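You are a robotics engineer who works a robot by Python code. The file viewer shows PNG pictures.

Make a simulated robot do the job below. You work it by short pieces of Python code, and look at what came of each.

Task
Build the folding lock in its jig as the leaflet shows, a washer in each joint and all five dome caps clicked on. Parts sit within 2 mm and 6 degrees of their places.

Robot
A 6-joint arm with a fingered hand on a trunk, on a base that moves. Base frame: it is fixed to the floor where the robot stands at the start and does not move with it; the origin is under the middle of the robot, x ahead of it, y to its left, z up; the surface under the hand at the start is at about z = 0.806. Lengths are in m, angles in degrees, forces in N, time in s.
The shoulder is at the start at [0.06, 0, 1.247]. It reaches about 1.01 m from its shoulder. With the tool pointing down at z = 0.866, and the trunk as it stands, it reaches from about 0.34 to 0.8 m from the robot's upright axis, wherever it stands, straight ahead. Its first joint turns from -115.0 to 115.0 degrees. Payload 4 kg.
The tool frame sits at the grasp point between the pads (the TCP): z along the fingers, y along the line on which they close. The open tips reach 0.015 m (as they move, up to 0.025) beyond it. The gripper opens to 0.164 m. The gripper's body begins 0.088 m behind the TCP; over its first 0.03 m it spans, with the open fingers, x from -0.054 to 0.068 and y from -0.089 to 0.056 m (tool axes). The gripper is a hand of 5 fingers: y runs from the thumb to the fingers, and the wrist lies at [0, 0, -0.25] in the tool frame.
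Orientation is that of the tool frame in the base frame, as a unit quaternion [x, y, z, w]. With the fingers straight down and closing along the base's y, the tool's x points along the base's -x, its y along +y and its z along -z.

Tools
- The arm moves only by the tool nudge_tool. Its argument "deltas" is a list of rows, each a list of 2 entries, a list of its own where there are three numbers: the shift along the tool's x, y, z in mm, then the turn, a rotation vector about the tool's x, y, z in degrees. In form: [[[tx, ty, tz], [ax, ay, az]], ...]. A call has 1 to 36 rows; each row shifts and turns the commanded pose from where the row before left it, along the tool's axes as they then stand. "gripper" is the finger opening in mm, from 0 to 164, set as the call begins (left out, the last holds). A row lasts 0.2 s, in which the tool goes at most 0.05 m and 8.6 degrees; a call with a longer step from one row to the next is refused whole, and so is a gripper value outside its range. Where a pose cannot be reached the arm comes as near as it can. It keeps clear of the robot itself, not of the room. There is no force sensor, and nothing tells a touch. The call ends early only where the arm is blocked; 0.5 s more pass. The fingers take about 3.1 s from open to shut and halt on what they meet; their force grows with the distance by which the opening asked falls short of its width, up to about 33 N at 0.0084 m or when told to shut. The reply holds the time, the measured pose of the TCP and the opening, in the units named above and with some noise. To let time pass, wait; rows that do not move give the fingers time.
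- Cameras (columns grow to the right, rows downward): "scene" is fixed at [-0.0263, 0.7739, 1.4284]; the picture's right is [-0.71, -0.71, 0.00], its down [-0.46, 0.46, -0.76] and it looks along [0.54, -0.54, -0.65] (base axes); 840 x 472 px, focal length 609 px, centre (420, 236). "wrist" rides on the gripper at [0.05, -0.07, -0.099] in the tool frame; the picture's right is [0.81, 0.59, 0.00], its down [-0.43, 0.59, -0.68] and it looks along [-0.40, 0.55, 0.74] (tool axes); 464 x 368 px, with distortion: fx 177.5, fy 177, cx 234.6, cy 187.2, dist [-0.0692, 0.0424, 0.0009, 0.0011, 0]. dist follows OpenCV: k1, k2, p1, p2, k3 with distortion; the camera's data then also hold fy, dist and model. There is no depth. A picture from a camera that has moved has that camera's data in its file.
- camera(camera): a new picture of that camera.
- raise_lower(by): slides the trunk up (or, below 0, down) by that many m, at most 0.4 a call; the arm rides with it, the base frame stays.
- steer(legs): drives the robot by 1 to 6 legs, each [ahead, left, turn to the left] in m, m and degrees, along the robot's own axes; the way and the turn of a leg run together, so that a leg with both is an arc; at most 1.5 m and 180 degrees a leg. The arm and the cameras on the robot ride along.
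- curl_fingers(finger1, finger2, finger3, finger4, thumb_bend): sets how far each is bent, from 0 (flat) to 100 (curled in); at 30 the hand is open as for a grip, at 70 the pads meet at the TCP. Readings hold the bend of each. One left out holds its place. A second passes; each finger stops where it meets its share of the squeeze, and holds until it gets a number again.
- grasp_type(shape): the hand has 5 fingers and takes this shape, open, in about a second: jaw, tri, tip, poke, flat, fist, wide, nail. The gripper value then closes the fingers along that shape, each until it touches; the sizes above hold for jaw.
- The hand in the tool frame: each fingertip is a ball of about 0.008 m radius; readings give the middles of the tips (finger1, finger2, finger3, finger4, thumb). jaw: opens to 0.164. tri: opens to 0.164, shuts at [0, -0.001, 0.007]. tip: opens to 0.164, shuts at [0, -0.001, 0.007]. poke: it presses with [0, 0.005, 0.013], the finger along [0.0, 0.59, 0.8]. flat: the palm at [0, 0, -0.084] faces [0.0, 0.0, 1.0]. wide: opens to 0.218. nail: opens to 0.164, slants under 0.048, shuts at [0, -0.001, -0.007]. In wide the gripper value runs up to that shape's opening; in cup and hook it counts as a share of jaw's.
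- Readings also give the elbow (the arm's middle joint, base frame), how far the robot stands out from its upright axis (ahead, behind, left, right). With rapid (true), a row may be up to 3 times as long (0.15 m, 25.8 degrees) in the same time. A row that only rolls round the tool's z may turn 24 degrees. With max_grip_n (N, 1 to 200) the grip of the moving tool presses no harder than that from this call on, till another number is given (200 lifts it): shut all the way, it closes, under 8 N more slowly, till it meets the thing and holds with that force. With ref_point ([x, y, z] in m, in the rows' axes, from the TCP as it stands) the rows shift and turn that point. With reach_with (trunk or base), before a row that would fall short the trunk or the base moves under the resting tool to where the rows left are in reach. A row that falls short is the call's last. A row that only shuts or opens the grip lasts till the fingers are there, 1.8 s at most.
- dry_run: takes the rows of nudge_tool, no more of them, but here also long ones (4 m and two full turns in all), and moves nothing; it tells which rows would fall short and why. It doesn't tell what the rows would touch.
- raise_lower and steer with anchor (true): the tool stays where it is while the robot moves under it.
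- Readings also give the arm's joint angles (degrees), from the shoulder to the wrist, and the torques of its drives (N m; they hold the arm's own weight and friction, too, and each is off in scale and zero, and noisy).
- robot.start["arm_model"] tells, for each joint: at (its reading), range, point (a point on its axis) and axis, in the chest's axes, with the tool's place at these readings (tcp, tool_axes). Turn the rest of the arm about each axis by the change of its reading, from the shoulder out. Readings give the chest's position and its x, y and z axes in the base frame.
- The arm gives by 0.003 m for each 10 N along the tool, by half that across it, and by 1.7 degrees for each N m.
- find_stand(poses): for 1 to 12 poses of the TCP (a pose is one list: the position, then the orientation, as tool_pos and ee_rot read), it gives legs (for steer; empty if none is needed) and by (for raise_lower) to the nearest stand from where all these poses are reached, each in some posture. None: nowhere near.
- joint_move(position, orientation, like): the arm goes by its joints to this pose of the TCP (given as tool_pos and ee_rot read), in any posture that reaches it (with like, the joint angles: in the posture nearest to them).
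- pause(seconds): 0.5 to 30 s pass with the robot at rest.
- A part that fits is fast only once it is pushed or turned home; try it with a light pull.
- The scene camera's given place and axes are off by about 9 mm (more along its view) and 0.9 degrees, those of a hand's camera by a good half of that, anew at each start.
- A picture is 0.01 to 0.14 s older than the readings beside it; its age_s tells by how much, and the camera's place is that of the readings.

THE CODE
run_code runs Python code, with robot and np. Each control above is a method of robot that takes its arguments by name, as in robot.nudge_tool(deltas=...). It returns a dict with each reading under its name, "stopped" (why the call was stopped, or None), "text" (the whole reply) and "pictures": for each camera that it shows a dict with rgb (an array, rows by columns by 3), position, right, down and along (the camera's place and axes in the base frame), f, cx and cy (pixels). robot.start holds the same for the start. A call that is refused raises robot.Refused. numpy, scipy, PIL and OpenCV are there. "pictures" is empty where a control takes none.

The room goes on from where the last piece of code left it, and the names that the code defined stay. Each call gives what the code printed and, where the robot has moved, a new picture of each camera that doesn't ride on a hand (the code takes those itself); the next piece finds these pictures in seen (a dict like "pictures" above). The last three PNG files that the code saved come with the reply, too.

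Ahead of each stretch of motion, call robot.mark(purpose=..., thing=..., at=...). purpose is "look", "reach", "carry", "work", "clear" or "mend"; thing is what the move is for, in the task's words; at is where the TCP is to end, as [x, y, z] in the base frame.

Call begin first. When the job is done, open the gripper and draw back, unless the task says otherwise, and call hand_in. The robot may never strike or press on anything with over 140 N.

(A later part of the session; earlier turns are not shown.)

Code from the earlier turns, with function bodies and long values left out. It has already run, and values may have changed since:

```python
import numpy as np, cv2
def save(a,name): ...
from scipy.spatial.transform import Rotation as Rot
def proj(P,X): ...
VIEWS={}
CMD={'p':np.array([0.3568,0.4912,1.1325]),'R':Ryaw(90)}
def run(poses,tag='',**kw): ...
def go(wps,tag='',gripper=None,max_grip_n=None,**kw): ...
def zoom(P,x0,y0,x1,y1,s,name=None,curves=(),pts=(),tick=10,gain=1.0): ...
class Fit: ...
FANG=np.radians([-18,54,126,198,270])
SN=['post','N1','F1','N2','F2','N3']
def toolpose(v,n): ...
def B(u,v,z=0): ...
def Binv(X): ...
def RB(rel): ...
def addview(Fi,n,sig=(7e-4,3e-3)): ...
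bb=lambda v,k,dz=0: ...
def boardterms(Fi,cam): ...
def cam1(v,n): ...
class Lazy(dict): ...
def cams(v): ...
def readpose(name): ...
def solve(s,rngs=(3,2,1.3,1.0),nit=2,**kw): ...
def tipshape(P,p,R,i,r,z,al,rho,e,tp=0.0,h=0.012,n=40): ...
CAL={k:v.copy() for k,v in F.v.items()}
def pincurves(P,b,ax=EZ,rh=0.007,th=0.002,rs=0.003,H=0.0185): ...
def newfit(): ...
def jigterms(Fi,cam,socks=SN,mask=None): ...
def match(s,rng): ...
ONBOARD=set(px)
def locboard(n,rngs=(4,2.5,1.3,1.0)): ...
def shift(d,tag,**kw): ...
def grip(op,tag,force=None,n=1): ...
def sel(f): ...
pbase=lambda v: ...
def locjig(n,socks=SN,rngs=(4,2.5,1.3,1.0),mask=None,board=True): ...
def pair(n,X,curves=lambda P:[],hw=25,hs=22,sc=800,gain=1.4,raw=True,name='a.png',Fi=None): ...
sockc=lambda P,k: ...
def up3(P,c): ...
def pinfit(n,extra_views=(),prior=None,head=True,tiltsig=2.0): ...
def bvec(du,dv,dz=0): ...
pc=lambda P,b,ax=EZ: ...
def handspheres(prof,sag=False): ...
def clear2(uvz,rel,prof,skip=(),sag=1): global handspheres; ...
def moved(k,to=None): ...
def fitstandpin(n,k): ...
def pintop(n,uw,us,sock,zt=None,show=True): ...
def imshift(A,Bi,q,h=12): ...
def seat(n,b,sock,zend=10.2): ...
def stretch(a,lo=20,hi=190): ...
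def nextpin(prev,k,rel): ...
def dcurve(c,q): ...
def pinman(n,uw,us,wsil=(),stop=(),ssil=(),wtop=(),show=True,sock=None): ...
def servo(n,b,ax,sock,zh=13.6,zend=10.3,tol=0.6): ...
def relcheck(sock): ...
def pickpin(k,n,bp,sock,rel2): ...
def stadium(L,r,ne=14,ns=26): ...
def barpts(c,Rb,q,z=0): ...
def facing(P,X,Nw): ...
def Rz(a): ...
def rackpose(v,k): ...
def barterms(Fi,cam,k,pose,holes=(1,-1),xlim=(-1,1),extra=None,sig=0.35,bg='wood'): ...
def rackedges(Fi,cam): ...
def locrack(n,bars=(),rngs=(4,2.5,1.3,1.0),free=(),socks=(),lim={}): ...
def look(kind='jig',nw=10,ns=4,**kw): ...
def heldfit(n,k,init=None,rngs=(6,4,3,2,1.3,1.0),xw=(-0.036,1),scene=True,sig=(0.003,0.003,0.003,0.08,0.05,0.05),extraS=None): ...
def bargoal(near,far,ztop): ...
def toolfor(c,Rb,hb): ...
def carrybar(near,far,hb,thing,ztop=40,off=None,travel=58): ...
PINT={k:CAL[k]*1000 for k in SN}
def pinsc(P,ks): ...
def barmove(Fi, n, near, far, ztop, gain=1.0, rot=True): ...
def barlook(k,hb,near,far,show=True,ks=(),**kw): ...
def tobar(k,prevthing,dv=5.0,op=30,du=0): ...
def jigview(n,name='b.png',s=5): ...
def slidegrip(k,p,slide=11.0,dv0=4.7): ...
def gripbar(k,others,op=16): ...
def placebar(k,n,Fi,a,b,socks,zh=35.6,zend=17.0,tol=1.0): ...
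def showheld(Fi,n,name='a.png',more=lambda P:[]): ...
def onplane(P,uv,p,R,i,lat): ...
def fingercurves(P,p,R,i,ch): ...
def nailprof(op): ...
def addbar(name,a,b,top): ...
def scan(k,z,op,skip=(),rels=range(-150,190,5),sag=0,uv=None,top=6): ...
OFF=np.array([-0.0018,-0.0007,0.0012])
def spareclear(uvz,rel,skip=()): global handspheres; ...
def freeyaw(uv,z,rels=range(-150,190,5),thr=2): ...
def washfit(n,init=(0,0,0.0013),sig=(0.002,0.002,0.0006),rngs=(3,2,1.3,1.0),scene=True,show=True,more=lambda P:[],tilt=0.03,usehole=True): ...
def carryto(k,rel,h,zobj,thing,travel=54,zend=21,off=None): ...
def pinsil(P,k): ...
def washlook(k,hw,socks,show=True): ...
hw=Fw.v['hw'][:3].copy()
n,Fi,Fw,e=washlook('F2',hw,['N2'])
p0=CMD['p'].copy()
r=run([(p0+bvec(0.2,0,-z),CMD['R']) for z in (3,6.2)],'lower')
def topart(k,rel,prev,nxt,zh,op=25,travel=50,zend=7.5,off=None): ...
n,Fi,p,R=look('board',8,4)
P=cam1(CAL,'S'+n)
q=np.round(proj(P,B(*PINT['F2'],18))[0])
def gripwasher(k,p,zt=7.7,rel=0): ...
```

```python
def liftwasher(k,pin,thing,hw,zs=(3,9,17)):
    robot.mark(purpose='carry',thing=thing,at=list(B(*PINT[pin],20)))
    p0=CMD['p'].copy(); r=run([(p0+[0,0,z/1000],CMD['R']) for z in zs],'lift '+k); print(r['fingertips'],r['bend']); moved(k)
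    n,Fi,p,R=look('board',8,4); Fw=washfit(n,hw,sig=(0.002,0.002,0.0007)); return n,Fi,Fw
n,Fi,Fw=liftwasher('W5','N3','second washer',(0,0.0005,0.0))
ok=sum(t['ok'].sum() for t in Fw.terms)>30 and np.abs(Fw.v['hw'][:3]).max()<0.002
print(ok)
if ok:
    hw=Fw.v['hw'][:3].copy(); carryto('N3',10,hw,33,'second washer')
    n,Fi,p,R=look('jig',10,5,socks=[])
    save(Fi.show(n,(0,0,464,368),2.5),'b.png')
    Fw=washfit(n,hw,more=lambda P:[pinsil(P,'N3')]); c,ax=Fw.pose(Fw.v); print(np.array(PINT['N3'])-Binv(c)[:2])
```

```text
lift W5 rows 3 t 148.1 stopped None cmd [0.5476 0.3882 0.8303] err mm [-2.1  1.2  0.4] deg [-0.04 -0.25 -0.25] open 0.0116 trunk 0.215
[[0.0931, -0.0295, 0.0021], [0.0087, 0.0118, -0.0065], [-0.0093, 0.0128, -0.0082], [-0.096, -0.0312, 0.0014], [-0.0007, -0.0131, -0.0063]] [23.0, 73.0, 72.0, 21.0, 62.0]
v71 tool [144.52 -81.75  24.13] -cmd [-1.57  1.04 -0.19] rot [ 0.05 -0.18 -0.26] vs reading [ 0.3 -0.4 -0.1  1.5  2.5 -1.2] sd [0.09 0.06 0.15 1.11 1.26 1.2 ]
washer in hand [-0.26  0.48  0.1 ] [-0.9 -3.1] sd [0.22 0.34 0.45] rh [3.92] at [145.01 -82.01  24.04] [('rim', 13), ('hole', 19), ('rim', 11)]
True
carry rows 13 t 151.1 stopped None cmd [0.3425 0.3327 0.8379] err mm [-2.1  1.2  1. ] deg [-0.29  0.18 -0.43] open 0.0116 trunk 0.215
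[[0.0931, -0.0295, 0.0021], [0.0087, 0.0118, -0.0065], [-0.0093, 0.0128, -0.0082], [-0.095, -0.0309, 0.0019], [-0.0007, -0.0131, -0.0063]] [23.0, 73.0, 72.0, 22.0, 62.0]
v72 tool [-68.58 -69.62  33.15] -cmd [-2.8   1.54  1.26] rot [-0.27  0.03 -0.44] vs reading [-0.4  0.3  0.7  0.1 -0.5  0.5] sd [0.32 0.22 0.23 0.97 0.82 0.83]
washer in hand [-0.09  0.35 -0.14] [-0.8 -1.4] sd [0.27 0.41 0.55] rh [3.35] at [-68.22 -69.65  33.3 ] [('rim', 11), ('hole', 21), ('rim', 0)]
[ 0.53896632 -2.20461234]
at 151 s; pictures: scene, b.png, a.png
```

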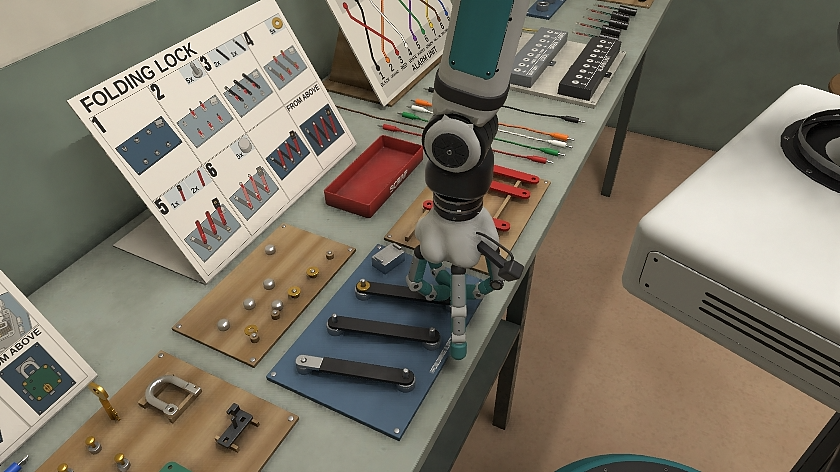

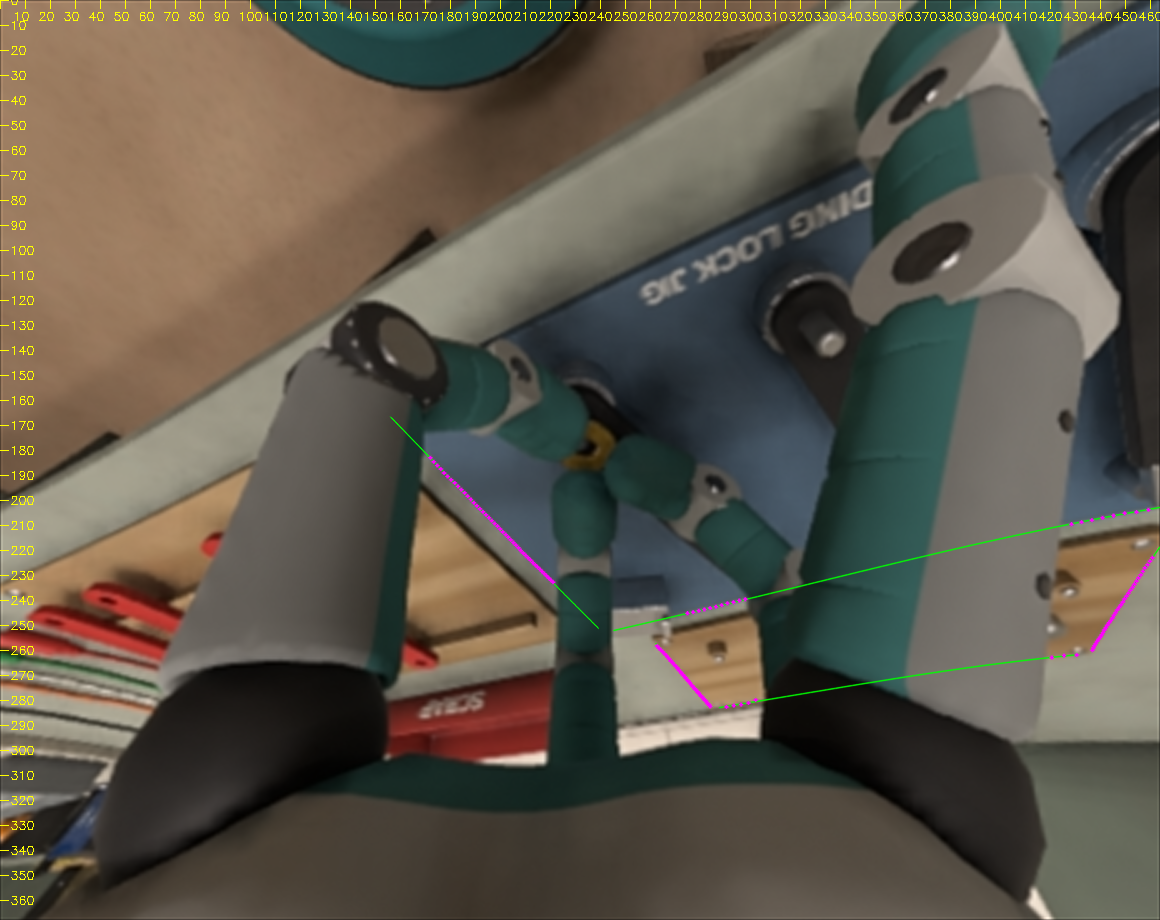

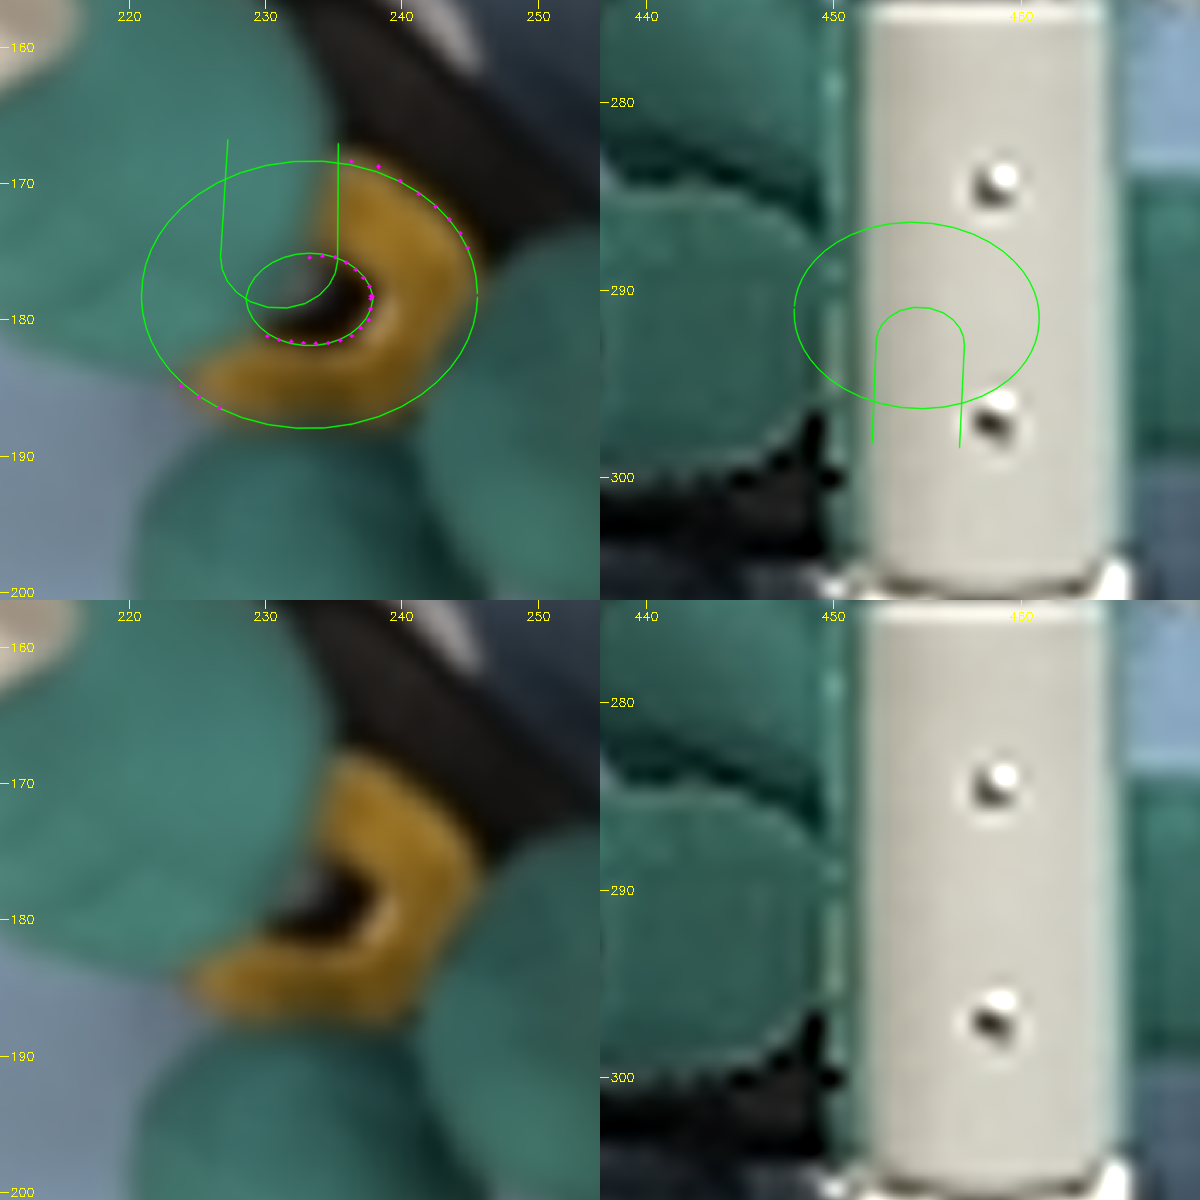

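```python
LINKS=[('N1','post',17.4),('N2','F1',17.4),('N3','F2',17.4)]
def barmask(v,P,X,c,nn,margin=0.6):
    # True where the ray from X to the camera misses the bars on the jig
    Xb=np.array([Binv(x) for x in X]); Cb=Binv(P['position']); ok=np.ones(len(X),bool)
    for a,b,zt in LINKS:
        A=np.array(PINT[a]) if isinstance(a,str) else np.array(a); Bq=np.array(PINT[b]) if isinstance(b,str) else np.array(b); d=(Bq-A); L=np.linalg.norm(d); d/=L
        for z in (zt-4.4,zt-2,zt):
            t=(z-Xb[:,2])/(Cb[2]-Xb[:,2]); Q=Xb[:,:2]+(Cb[:2]-Xb[:,:2])*t[:,None]; s=np.clip((Q-A)@d,0,L)
            ok&=(np.linalg.norm(Q-A-s[:,None]*d,axis=1)>10.1+margin)|(t<0)
    return ok
def sphocc(n):
    def occl(v,P,X,c,nn):
        p,R=toolpose(v,n); ft=np.array(VIEWS[n]['r']['fingertips']); sp=[]; nail=VIEWS[n]['r']['shape']=='nail'
        for i in range(5):
            t=ft[i]; er=np.array([np.cos(FANG[i]),np.sin(FANG[i]),0]); rr=t@er; kn=er*0.045+[0,0,-0.088]
            if i in(1,2,4) and nail: ch=[t+er*0.001,t+er*0.021-[0,0,0.006],er*(rr*0.7+0.047)+[0,0,-0.040],kn]
            elif i in(1,2,4): ch=[t+er*0.001+[0,0,0.001],t+er*0.011-[0,0,0.012],er*(rr/2+0.036)+[0,0,t[2]-0.043],kn]
            else: ch=[t+er*0.001+[0,0,0.001],t-er*0.006-[0,0,0.012],er*(rr/2+0.024)+[0,0,t[2]-0.043],kn]
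            for a,b in zip(ch[:-1],ch[1:]): sp+=[(*(a+(b-a)*f),0.0125) for f in np.linspace(0,1,9)]
        sp+=[(0,0,-0.125,0.058),(0,0,-0.19,0.045),(0,0,-0.25,0.06)] if 'S' in P.get('tag','') else []
        sp=np.array(sp); Cc=p+sp[:,:3]@R.T
        d=P['position']-X; L=np.linalg.norm(d,axis=1,keepdims=True); d=d/L; w=Cc[None]-X[:,None]; t=np.clip(np.einsum('ijk,ik->ij',w,d),0,L)
        return (np.linalg.norm(w-t[...,None]*d[:,None],axis=2)>sp[:,3]).all(1)
    return occl
```

```text
at 151 s; pictures: none, as the robot has not moved
```

```python
def locjig(n,socks=SN,rngs=(4,2.5,1.3,1.0),mask=None,board=True):
    Fi=newfit(); addview(Fi,n,(8e-4,2e-3)); oc=sphocc(n)
    jigterms(Fi,n,socks,lambda *a:barmask(*a)&oc(*a))
    if board: boardterms(Fi,n)
    Fi.solve(rngs); CAL[n]=Fi.v[n]; p,R=toolpose(CAL,n); r=VIEWS[n]['r']
    print(n,'tool',Binv(p).round(2),'-cmd',((p-r['cp'])*1000).round(2),'rot',np.degrees(Rot.from_matrix(R@r['cR'].T).as_rotvec()).round(2),'vs reading',(Fi.v[n]*1000).round(1),'sd',(Fi.sd[n]*1000).round(2))
    return Fi,p,R
Fi,p,R=locjig(n)
P=cam1(CAL,n)
save(Fi.show(n,(200,100,360,200),8,more=[pinsil(P,'N2'),pinsil(P,'N3')],gain=1.6),'b.png')
Fw=washfit(n,hw,more=lambda P:[pinsil(P,'N3')],scene=False); c,ax=Fw.pose(Fw.v); print(np.array(PINT['N3'])-Binv(c)[:2])
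```

```text
v72 tool [-68.5  -69.18  33.32] -cmd [-2.86  1.98  1.43] rot [-0.38 -0.02 -0.48] vs reading [-0.4  0.7  0.9 -1.7 -1.4 -0.2] sd [0.09 0.07 0.08 0.51 0.53 0.37]
washer in hand [-0.09  0.35 -0.14] [-0.8 -1.4] sd [0.27 0.41 0.55] rh [3.35] at [-68.14 -69.21  33.46] [('rim', 11), ('hole', 21)]
[ 0.45782571 -2.63973173]
at 151 s; pictures: b.png, a.png
```

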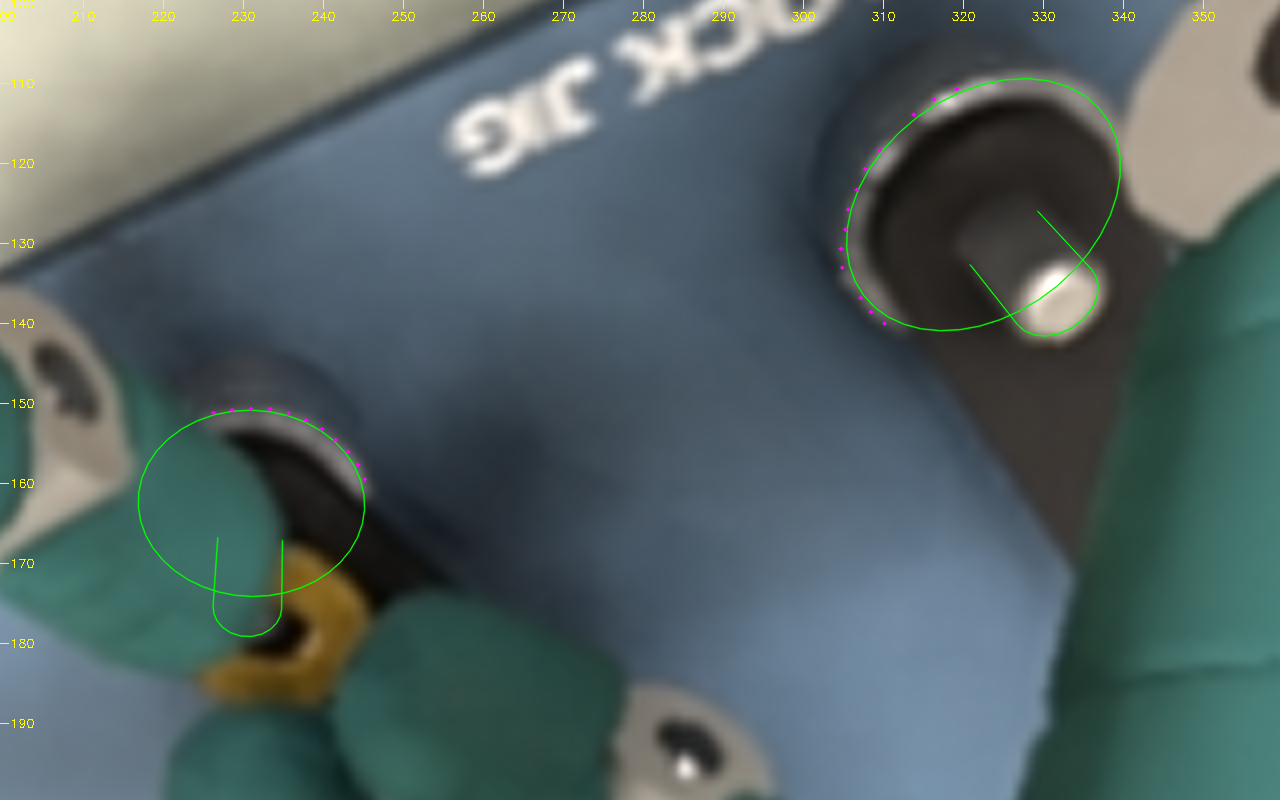

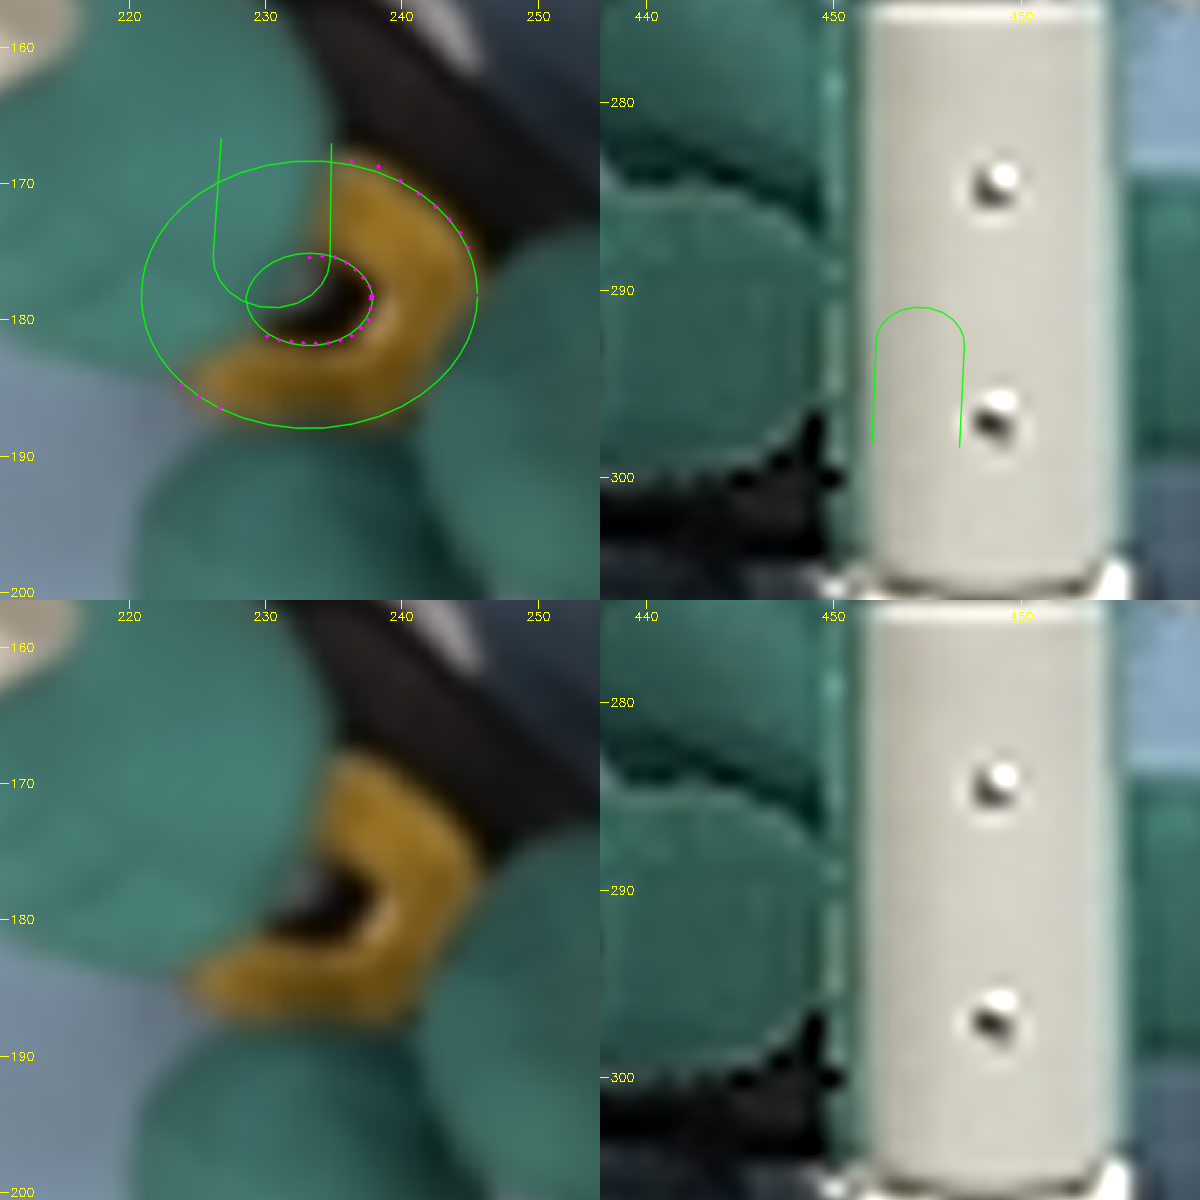

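```python
def placewasher(k,n,Fw,tol=0.7):
    hw=Fw.v['hw'][:3].copy(); c,ax=Fw.pose(Fw.v); cb=Binv(c); e=np.array(PINT[k])-cb[:2]
    def lk(show):
        n,Fi,p,R=look('jig',10,3); Fw=washfit(n,hw,sig=(0.001,0.001,0.0004),show=show,more=lambda P:[pinsil(P,k)],scene=False); cb=Binv(Fw.pose(Fw.v)[0])
        e=np.array(PINT[k])-cb[:2]; print('err',e.round(2)); return n,Fw,cb,e
    for it in range(3):
        g=1.0 if it==0 else 0.8
        run([(CMD['p']+bvec(e[0]*g,e[1]*g,30.7-cb[2] if it==0 else min(0,30.4-cb[2])),CMD['R'])],'align')
        n,Fw,cb,e=lk(True)
        if np.linalg.norm(e)<tol: break
    else: return n,Fw,False
    p0=CMD['p'].copy(); dz=cb[2]-25.5
    r=run([(p0+bvec(e[0]*0.7,e[1]*0.7,-dz*f),CMD['R']) for f in (0.16,0.5,1)],'thread'); print(r['fingertips'])
    n,Fw,cb,e=lk(True)
    if cb[2]>27 or np.linalg.norm(e)>1.2 or np.abs(Fw.v['hw'][:3]-hw).max()>0.0012: return n,Fw,False
    p0=CMD['p'].copy(); dz=Binv(toolpose(CAL,n)[0])[2]-20.0
    r=run([(p0+bvec(e[0]*0.4,e[1]*0.4,-dz*f),CMD['R']) for f in (0.5,1)],'lower')
    return n,Fw,True
n,Fw,ok=placewasher('N3',n,Fw); print(ok)
```

```text
align rows 1 t 151.5 stopped None cmd [0.3438 0.3303 0.8351] err mm [-1.5  0.1  0.9] deg [-0.26  0.02 -0.59] open 0.0116 trunk 0.215
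v73 tool [-68.18 -72.31  30.26] -cmd [-2.84  1.48  1.13] rot [-0.39  0.02 -0.5 ] vs reading [-0.5  0.3  1.  -1.8 -0.4  1.3] sd [0.08 0.07 0.07 0.52 0.53 0.39]
washer in hand [-0.01  0.29 -0.25] [-0.5 -1.4] sd [0.19 0.29 0.37] rh [3.69] at [-67.89 -72.27  30.51] [('rim', 11), ('hole', 21)]
err [0.21 0.42]
thread rows 3 t 152.4 stopped None cmd [0.3439 0.3307 0.8301] err mm [-3.   1.5  0.6] deg [-0.29  0.18 -0.49] open 0.0116 trunk 0.215
[[0.0931, -0.0295, 0.0021], [0.0078, 0.0114, -0.0067], [-0.0093, 0.0128, -0.0082], [-0.095, -0.0309, 0.0019], [-0.0007, -0.0131, -0.0063]]
v74 tool [-68.21 -71.9   25.05] -cmd [-3.04  1.53  0.93] rot [-0.35  0.08 -0.49] vs reading [-0.4  0.2  1.6 -1.2  0.1  0.3] sd [0.09 0.07 0.09 0.63 0.75 0.46]
washer in hand [-0.02  0.46 -0.24] [-1.2 -1.3] sd [0.19 0.31 0.37] rh [3.84] at [-67.75 -71.85  25.29] [('rim', 10), ('hole', 12)]
err [ 0.07 -0.  ]
lower rows 2 t 153.1 stopped None cmd [0.3439 0.3307 0.825 ] err mm [-3.1 -0.4  1.8] deg [-0.29  0.18 -0.49] open 0.0116 trunk 0.215
True
at 153 s; pictures: scene, a.png
```

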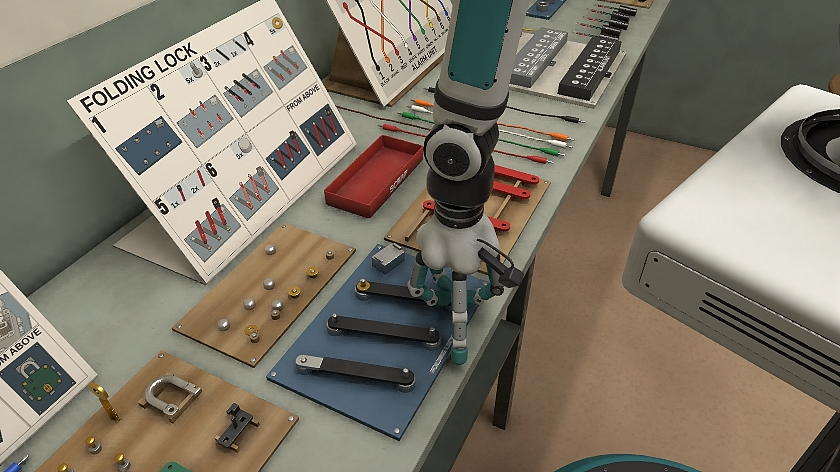

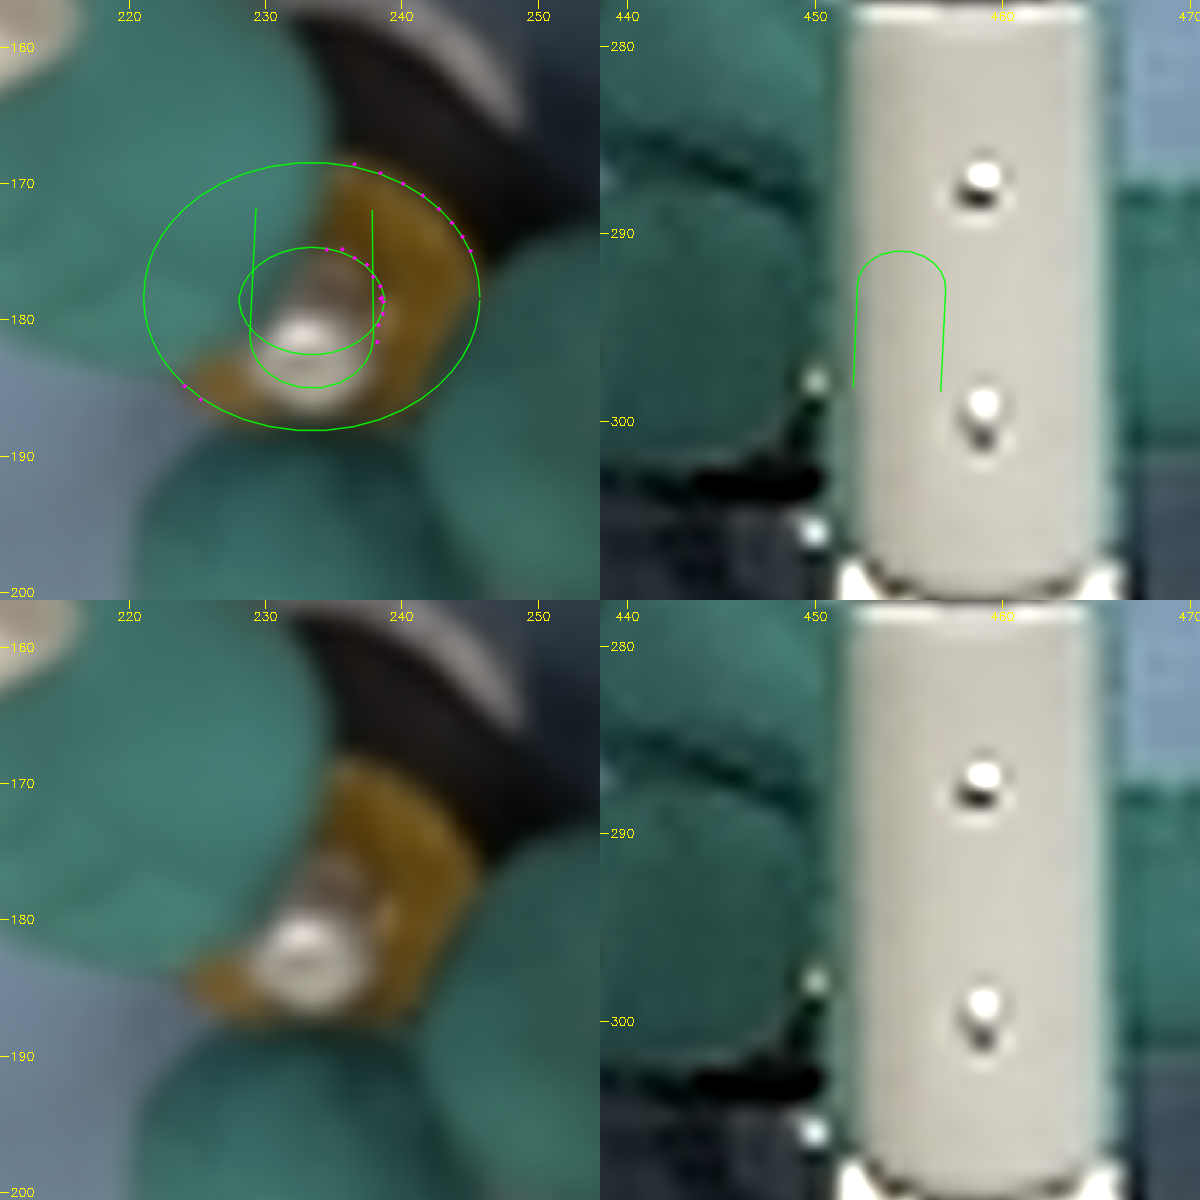

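```python
scan('W4',7.5,25,skip=('peg3','pegtip3'),sag=1,rels=range(-30,70,5))
topart('W4',3,'second washer','third washer',11.5,off=np.array([-0.0018,0.0007,0.0004]))
n,Fi,p,R=look('board',8,4)
P=cam1(CAL,'S'+n); q=np.round(proj(P,B(*PINT['N3'],18))[0]); save(zoom(P,q[0]-30,q[1]-25,q[0]+30,q[1]+25,12,gain=1.3),'b.png')
o=gripwasher('W4',p,rel=3)
```

```text
W4 [(0, (12.7, 'C3t', 1)), (5, (11.9, 'C3t', 1)), (10, (11.8, 'C3t', 1)), (-5, (11.4, 'seat', 3)), (15, (10.3, 'W3', 1)), (20, (2.4, 'sockF1', 0))]
release rows 1 t 154.5 stopped None cmd [0.3439 0.3307 0.825 ] err mm [-3.1 -0.4  2. ] deg [-0.29  0.18 -0.49] open 0.0251 trunk 0.215
over W4 rows 11 t 157.3 stopped None cmd [0.5343 0.4309 0.8171] err mm [-1.7 -0.9  1.1] deg [ 0.    0.   -0.04] open 0.0252 trunk 0.215
[[0.1118, -0.0364, -0.0087], [0.0119, 0.0177, -0.0066], [-0.0117, 0.0163, -0.0069], [-0.1133, -0.0375, -0.01], [-0.0001, -0.0205, -0.0077]] [0.0, 70.0, 70.0, 0.0, 58.0]
v75 tool [144.91 -37.69  11.53] -cmd [-1.65  0.24  0.43] rot [-0.06 -0.05 -0.06] vs reading [ 0.1  1.3  0.  -0.7 -0.8 -0.2] sd [0.09 0.04 0.11 0.91 1.08 1.17]
down W4 rows 2 t 158.0 stopped None cmd [0.5335 0.4312 0.8132] err mm [-0.8  0.8 -0.7] deg [ 0.    0.   -0.04] open 0.0252 trunk 0.215
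v76 tool [144.72 -36.85   7.59] -cmd [-1.37  0.74  0.32] rot [-0.1  -0.11 -0.05] vs reading [-0.4 -0.2  0.6 -1.2 -1.2 -0.5] sd [0.09 0.03 0.1  0.86 1.03 1.18]
left [-0.42 -0.39  0.11]
grip W4 rows 1 t 159.4 stopped None cmd [0.5335 0.4312 0.8132] err mm [-1.8 -0.5  1.4] deg [ 0.    0.   -0.04] open 0.0104 trunk 0.215
[[0.1012, -0.0332, -0.0013], [0.0086, 0.0103, -0.0071], [-0.0079, 0.0111, -0.0076], [-0.1023, -0.0325, -0.0016], [-0.0001, -0.0133, -0.0077]] [15.0, 73.0, 72.0, 15.0, 62.0]
v77 tool [145.08 -36.58   8.1 ] -cmd [-1.11  1.11  0.83] rot [-0.16 -0.23  0.12] vs reading [ 0.4  1.1  0.1 -2.3 -3.5  3.2] sd [0.08 0.05 0.07 0.65 0.96 0.72]
washer in hand [-0.87  0.39  0.67] [-1.6 -2.3] sd [0.26 0.39 0.53] rh [3.26] at [145.52 -37.43   7.44] [('rim', 12), ('hole', 22), ('rim', 10)]
at 159 s; pictures: scene, b.png, a.png
```

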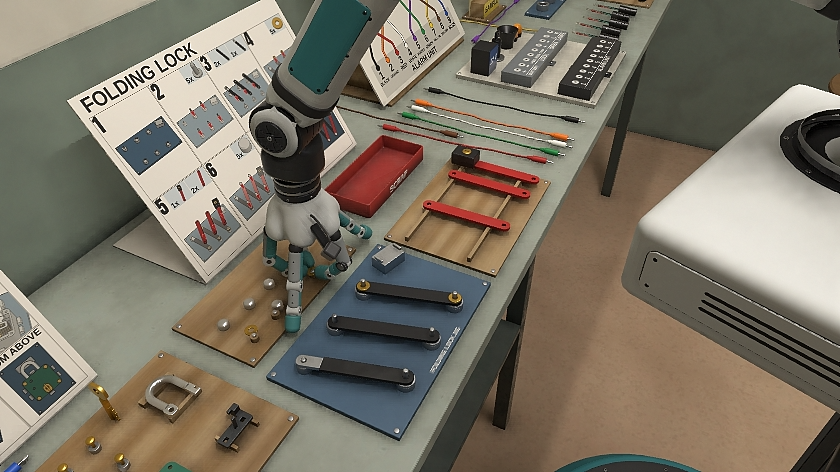

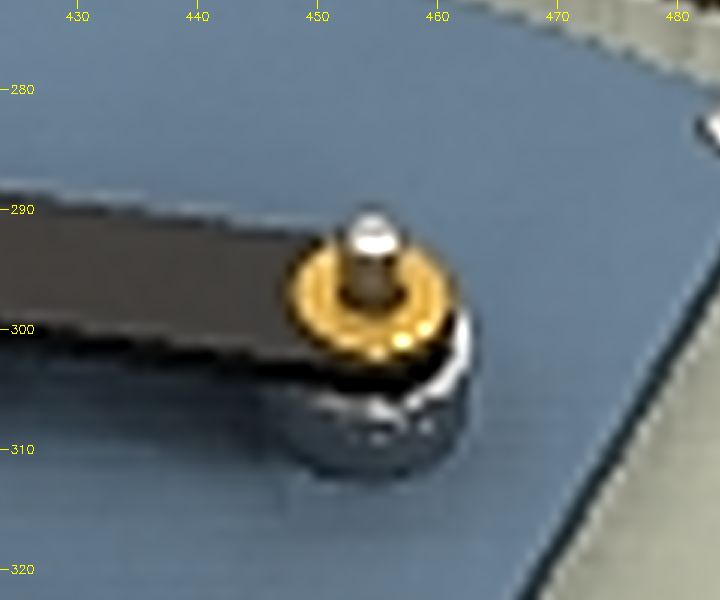

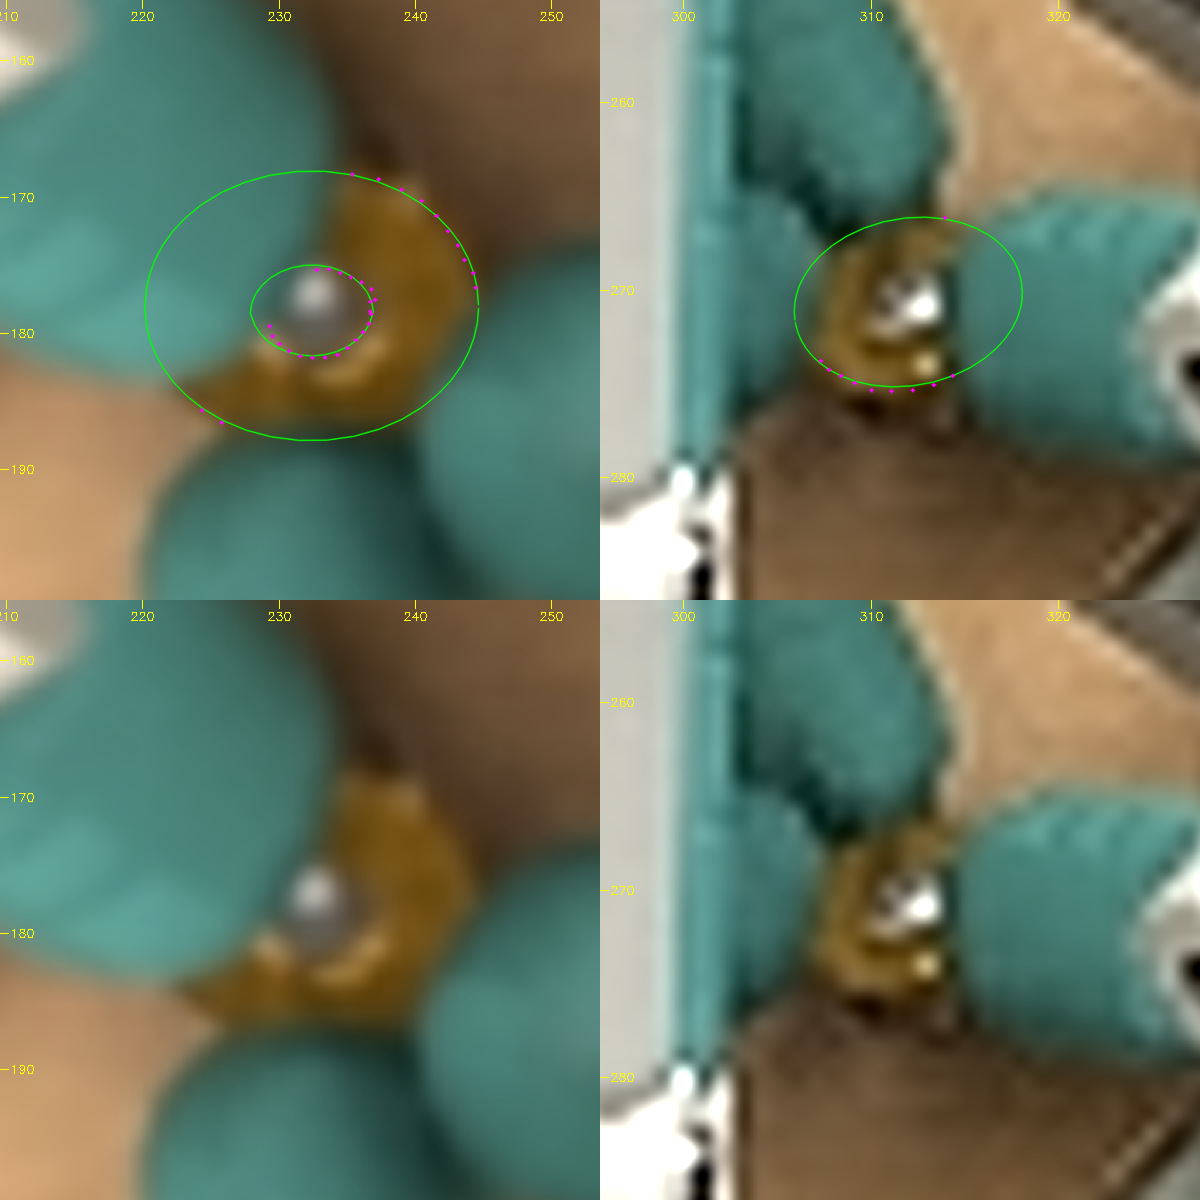

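```python
n,Fi,Fw=liftwasher('W4','N2','third washer',(-0.0005,0.0005,0.0005))
```

```text
lift W4 rows 3 t 160.6 stopped None cmd [0.5335 0.4312 0.8302] err mm [-1.   0.3  0.2] deg [ 0.    0.   -0.04] open 0.0103 trunk 0.215
[[0.1019, -0.0323, -0.0016], [0.0086, 0.0103, -0.0071], [-0.0079, 0.0111, -0.0076], [-0.0948, -0.0304, 0.0032], [-0.0001, -0.0133, -0.0077]] [15.0, 73.0, 72.0, 22.0, 62.0]
v78 tool [144.49 -36.8   24.91] -cmd [-1.6   0.72  0.64] rot [-0.09 -0.17  0.09] vs reading [-0.5  0.1  0.2 -1.6 -2.5  1.5] sd [0.08 0.05 0.08 0.69 1.04 0.79]
washer in hand [-0.94  0.34  1.23] [-1. -3.] sd [0.23 0.35 0.48] rh [3.78] at [144.88 -37.72  23.68] [('rim', 11), ('hole', 19), ('rim', 10)]
at 161 s; pictures: scene, a.png
```

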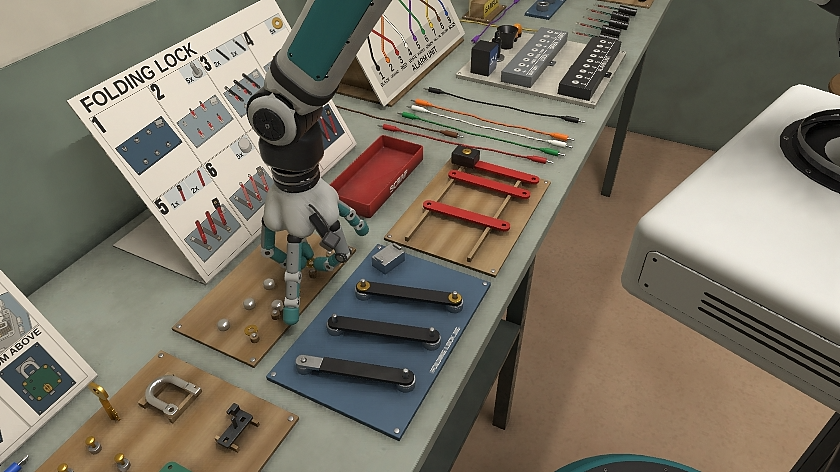

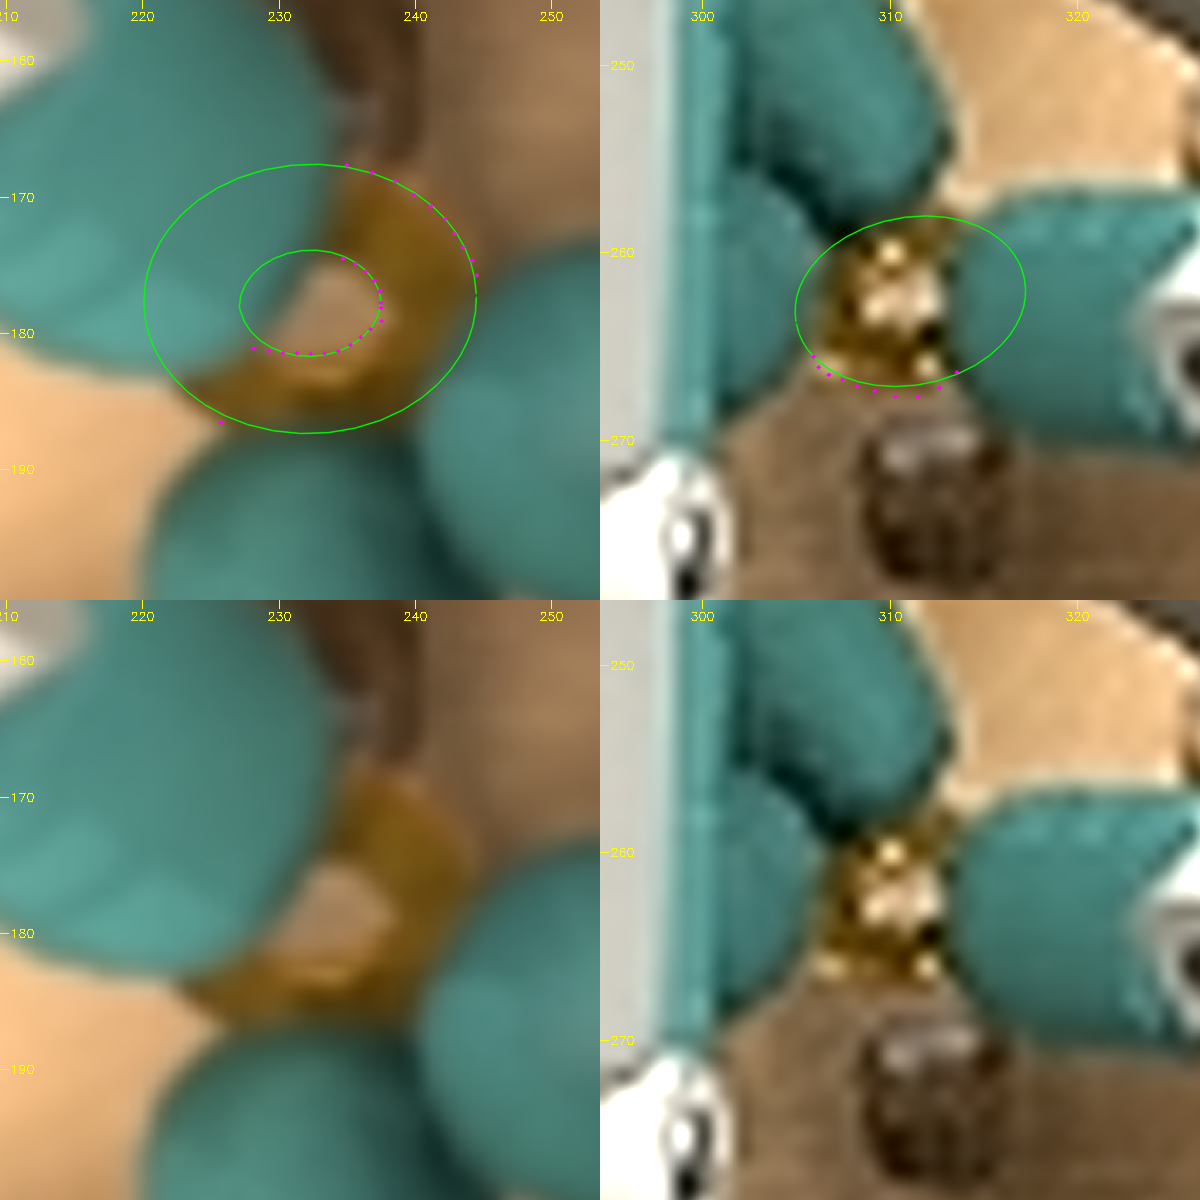

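```python
hw=Fw.v['hw'][:3].copy(); hw[2]=0.001
carryto('N2',0,hw,33,'third washer',off=np.array([-0.0028,0.0013,0.0011]))
n,Fi,p,R=look('jig',10,4)
Fw=washfit(n,hw,sig=(0.001,0.001,0.0005),more=lambda P:[pinsil(P,'N2')]); c,ax=Fw.pose(Fw.v); print(np.array(PINT['N2'])-Binv(c)[:2])
if sum(t['ok'].sum() for t in Fw.terms)>22 and np.abs(Fw.v['hw'][:3]-hw).max()<0.001:
    n,Fw,ok=placewasher('N2',n,Fw); print(ok)
```

```text
carry rows 13 t 163.6 stopped None cmd [0.3211 0.4002 0.8389] err mm [-1.6  1.5 -0.1] deg [ 0.11  0.35 -0.25] open 0.0104 trunk 0.215
[[0.1019, -0.0323, -0.0016], [0.0086, 0.0103, -0.0071], [-0.0079, 0.0111, -0.0076], [-0.0925, -0.03, 0.0032], [-0.0001, -0.0133, -0.0077]] [15.0, 73.0, 73.0, 24.0, 62.0]
v79 tool [-67.12   0.75  33.9 ] -cmd [-1.92  1.38  1.  ] rot [ 0.04  0.24 -0.26] vs reading [-0.6 -0.2  0.7 -0.7 -0.4 -0.3] sd [0.06 0.07 0.09 0.73 0.43 0.37]
washer in hand [-0.92  0.5   0.63] [-0.7 -2.8] sd [0.22 0.32 0.42] rh [3.33] at [-66.63  -0.17  33.27] [('rim', 12), ('hole', 20), ('rim', 6)]
[-1.01374527  0.17902697]
align rows 1 t 164.0 stopped None cmd [0.3201 0.4    0.8363] err mm [-2.1  0.9  0.8] deg [ 0.13  0.19 -0.25] open 0.0104 trunk 0.215
v80 tool [-68.42   1.31  30.77] -cmd [-2.32  1.65  0.44] rot [ 0.03  0.23 -0.25] vs reading [-0.   0.  -0.4 -1.6  0.7  0.3] sd [0.06 0.07 0.09 0.72 0.4  0.35]
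washer in hand [-0.86  0.13  0.5 ] [ 0.4 -2.4] sd [0.19 0.29 0.37] rh [3.67] at [-68.3    0.45  30.27] [('rim', 11), ('hole', 20)]
err [ 0.66 -0.44]
align rows 1 t 164.5 stopped None cmd [0.3207 0.3999 0.8363] err mm [-2.2  0.9  1.6] deg [ 0.13  0.19 -0.25] open 0.0099 trunk 0.215
v81 tool [-67.92   0.53  31.12] -cmd [-2.2   1.24  0.79] rot [ 0.03  0.21 -0.25] vs reading [-0.2 -0.4 -0.  -2.   0.1  0.6] sd [0.06 0.07 0.09 0.69 0.41 0.36]
washer in hand [-0.75  0.12  0.45] [ 0.3 -3.5] sd [0.19 0.28 0.37] rh [3.58] at [-67.8   -0.22  30.67] [('rim', 12), ('hole', 20)]
err [0.16 0.23]
thread rows 3 t 165.4 stopped None cmd [0.3207 0.4    0.8311] err mm [-2.2  0.4  0.4] deg [ 0.13  0.19 -0.25] open 0.0098 trunk 0.215
[[0.1019, -0.0323, -0.0016], [0.0077, 0.0113, -0.0054], [-0.0079, 0.0111, -0.0076], [-0.0925, -0.03, 0.0032], [-0.0001, -0.0133, -0.0077]]
v82 tool [-67.48   1.14  25.48] -cmd [-2.03  1.77  0.31] rot [ 0.07  0.21 -0.22] vs reading [ 0.1  0.2  0.5 -0.9  0.1  0.7] sd [0.06 0.06 0.09 0.76 0.4  0.39]
washer in hand [-0.69  0.4   0.4 ] [-1.5 -3.5] sd [0.19 0.29 0.37] rh [3.65] at [-67.09   0.45  25.08] [('rim', 11), ('hole', 13)]
err [-0.56 -0.44]
lower rows 2 t 166.1 stopped None cmd [0.3206 0.3998 0.8257] err mm [-2.5  1.2  0.6] deg [ 0.11  0.35 -0.25] open 0.0098 trunk 0.215
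True
at 166 s; pictures: scene, a.png
```

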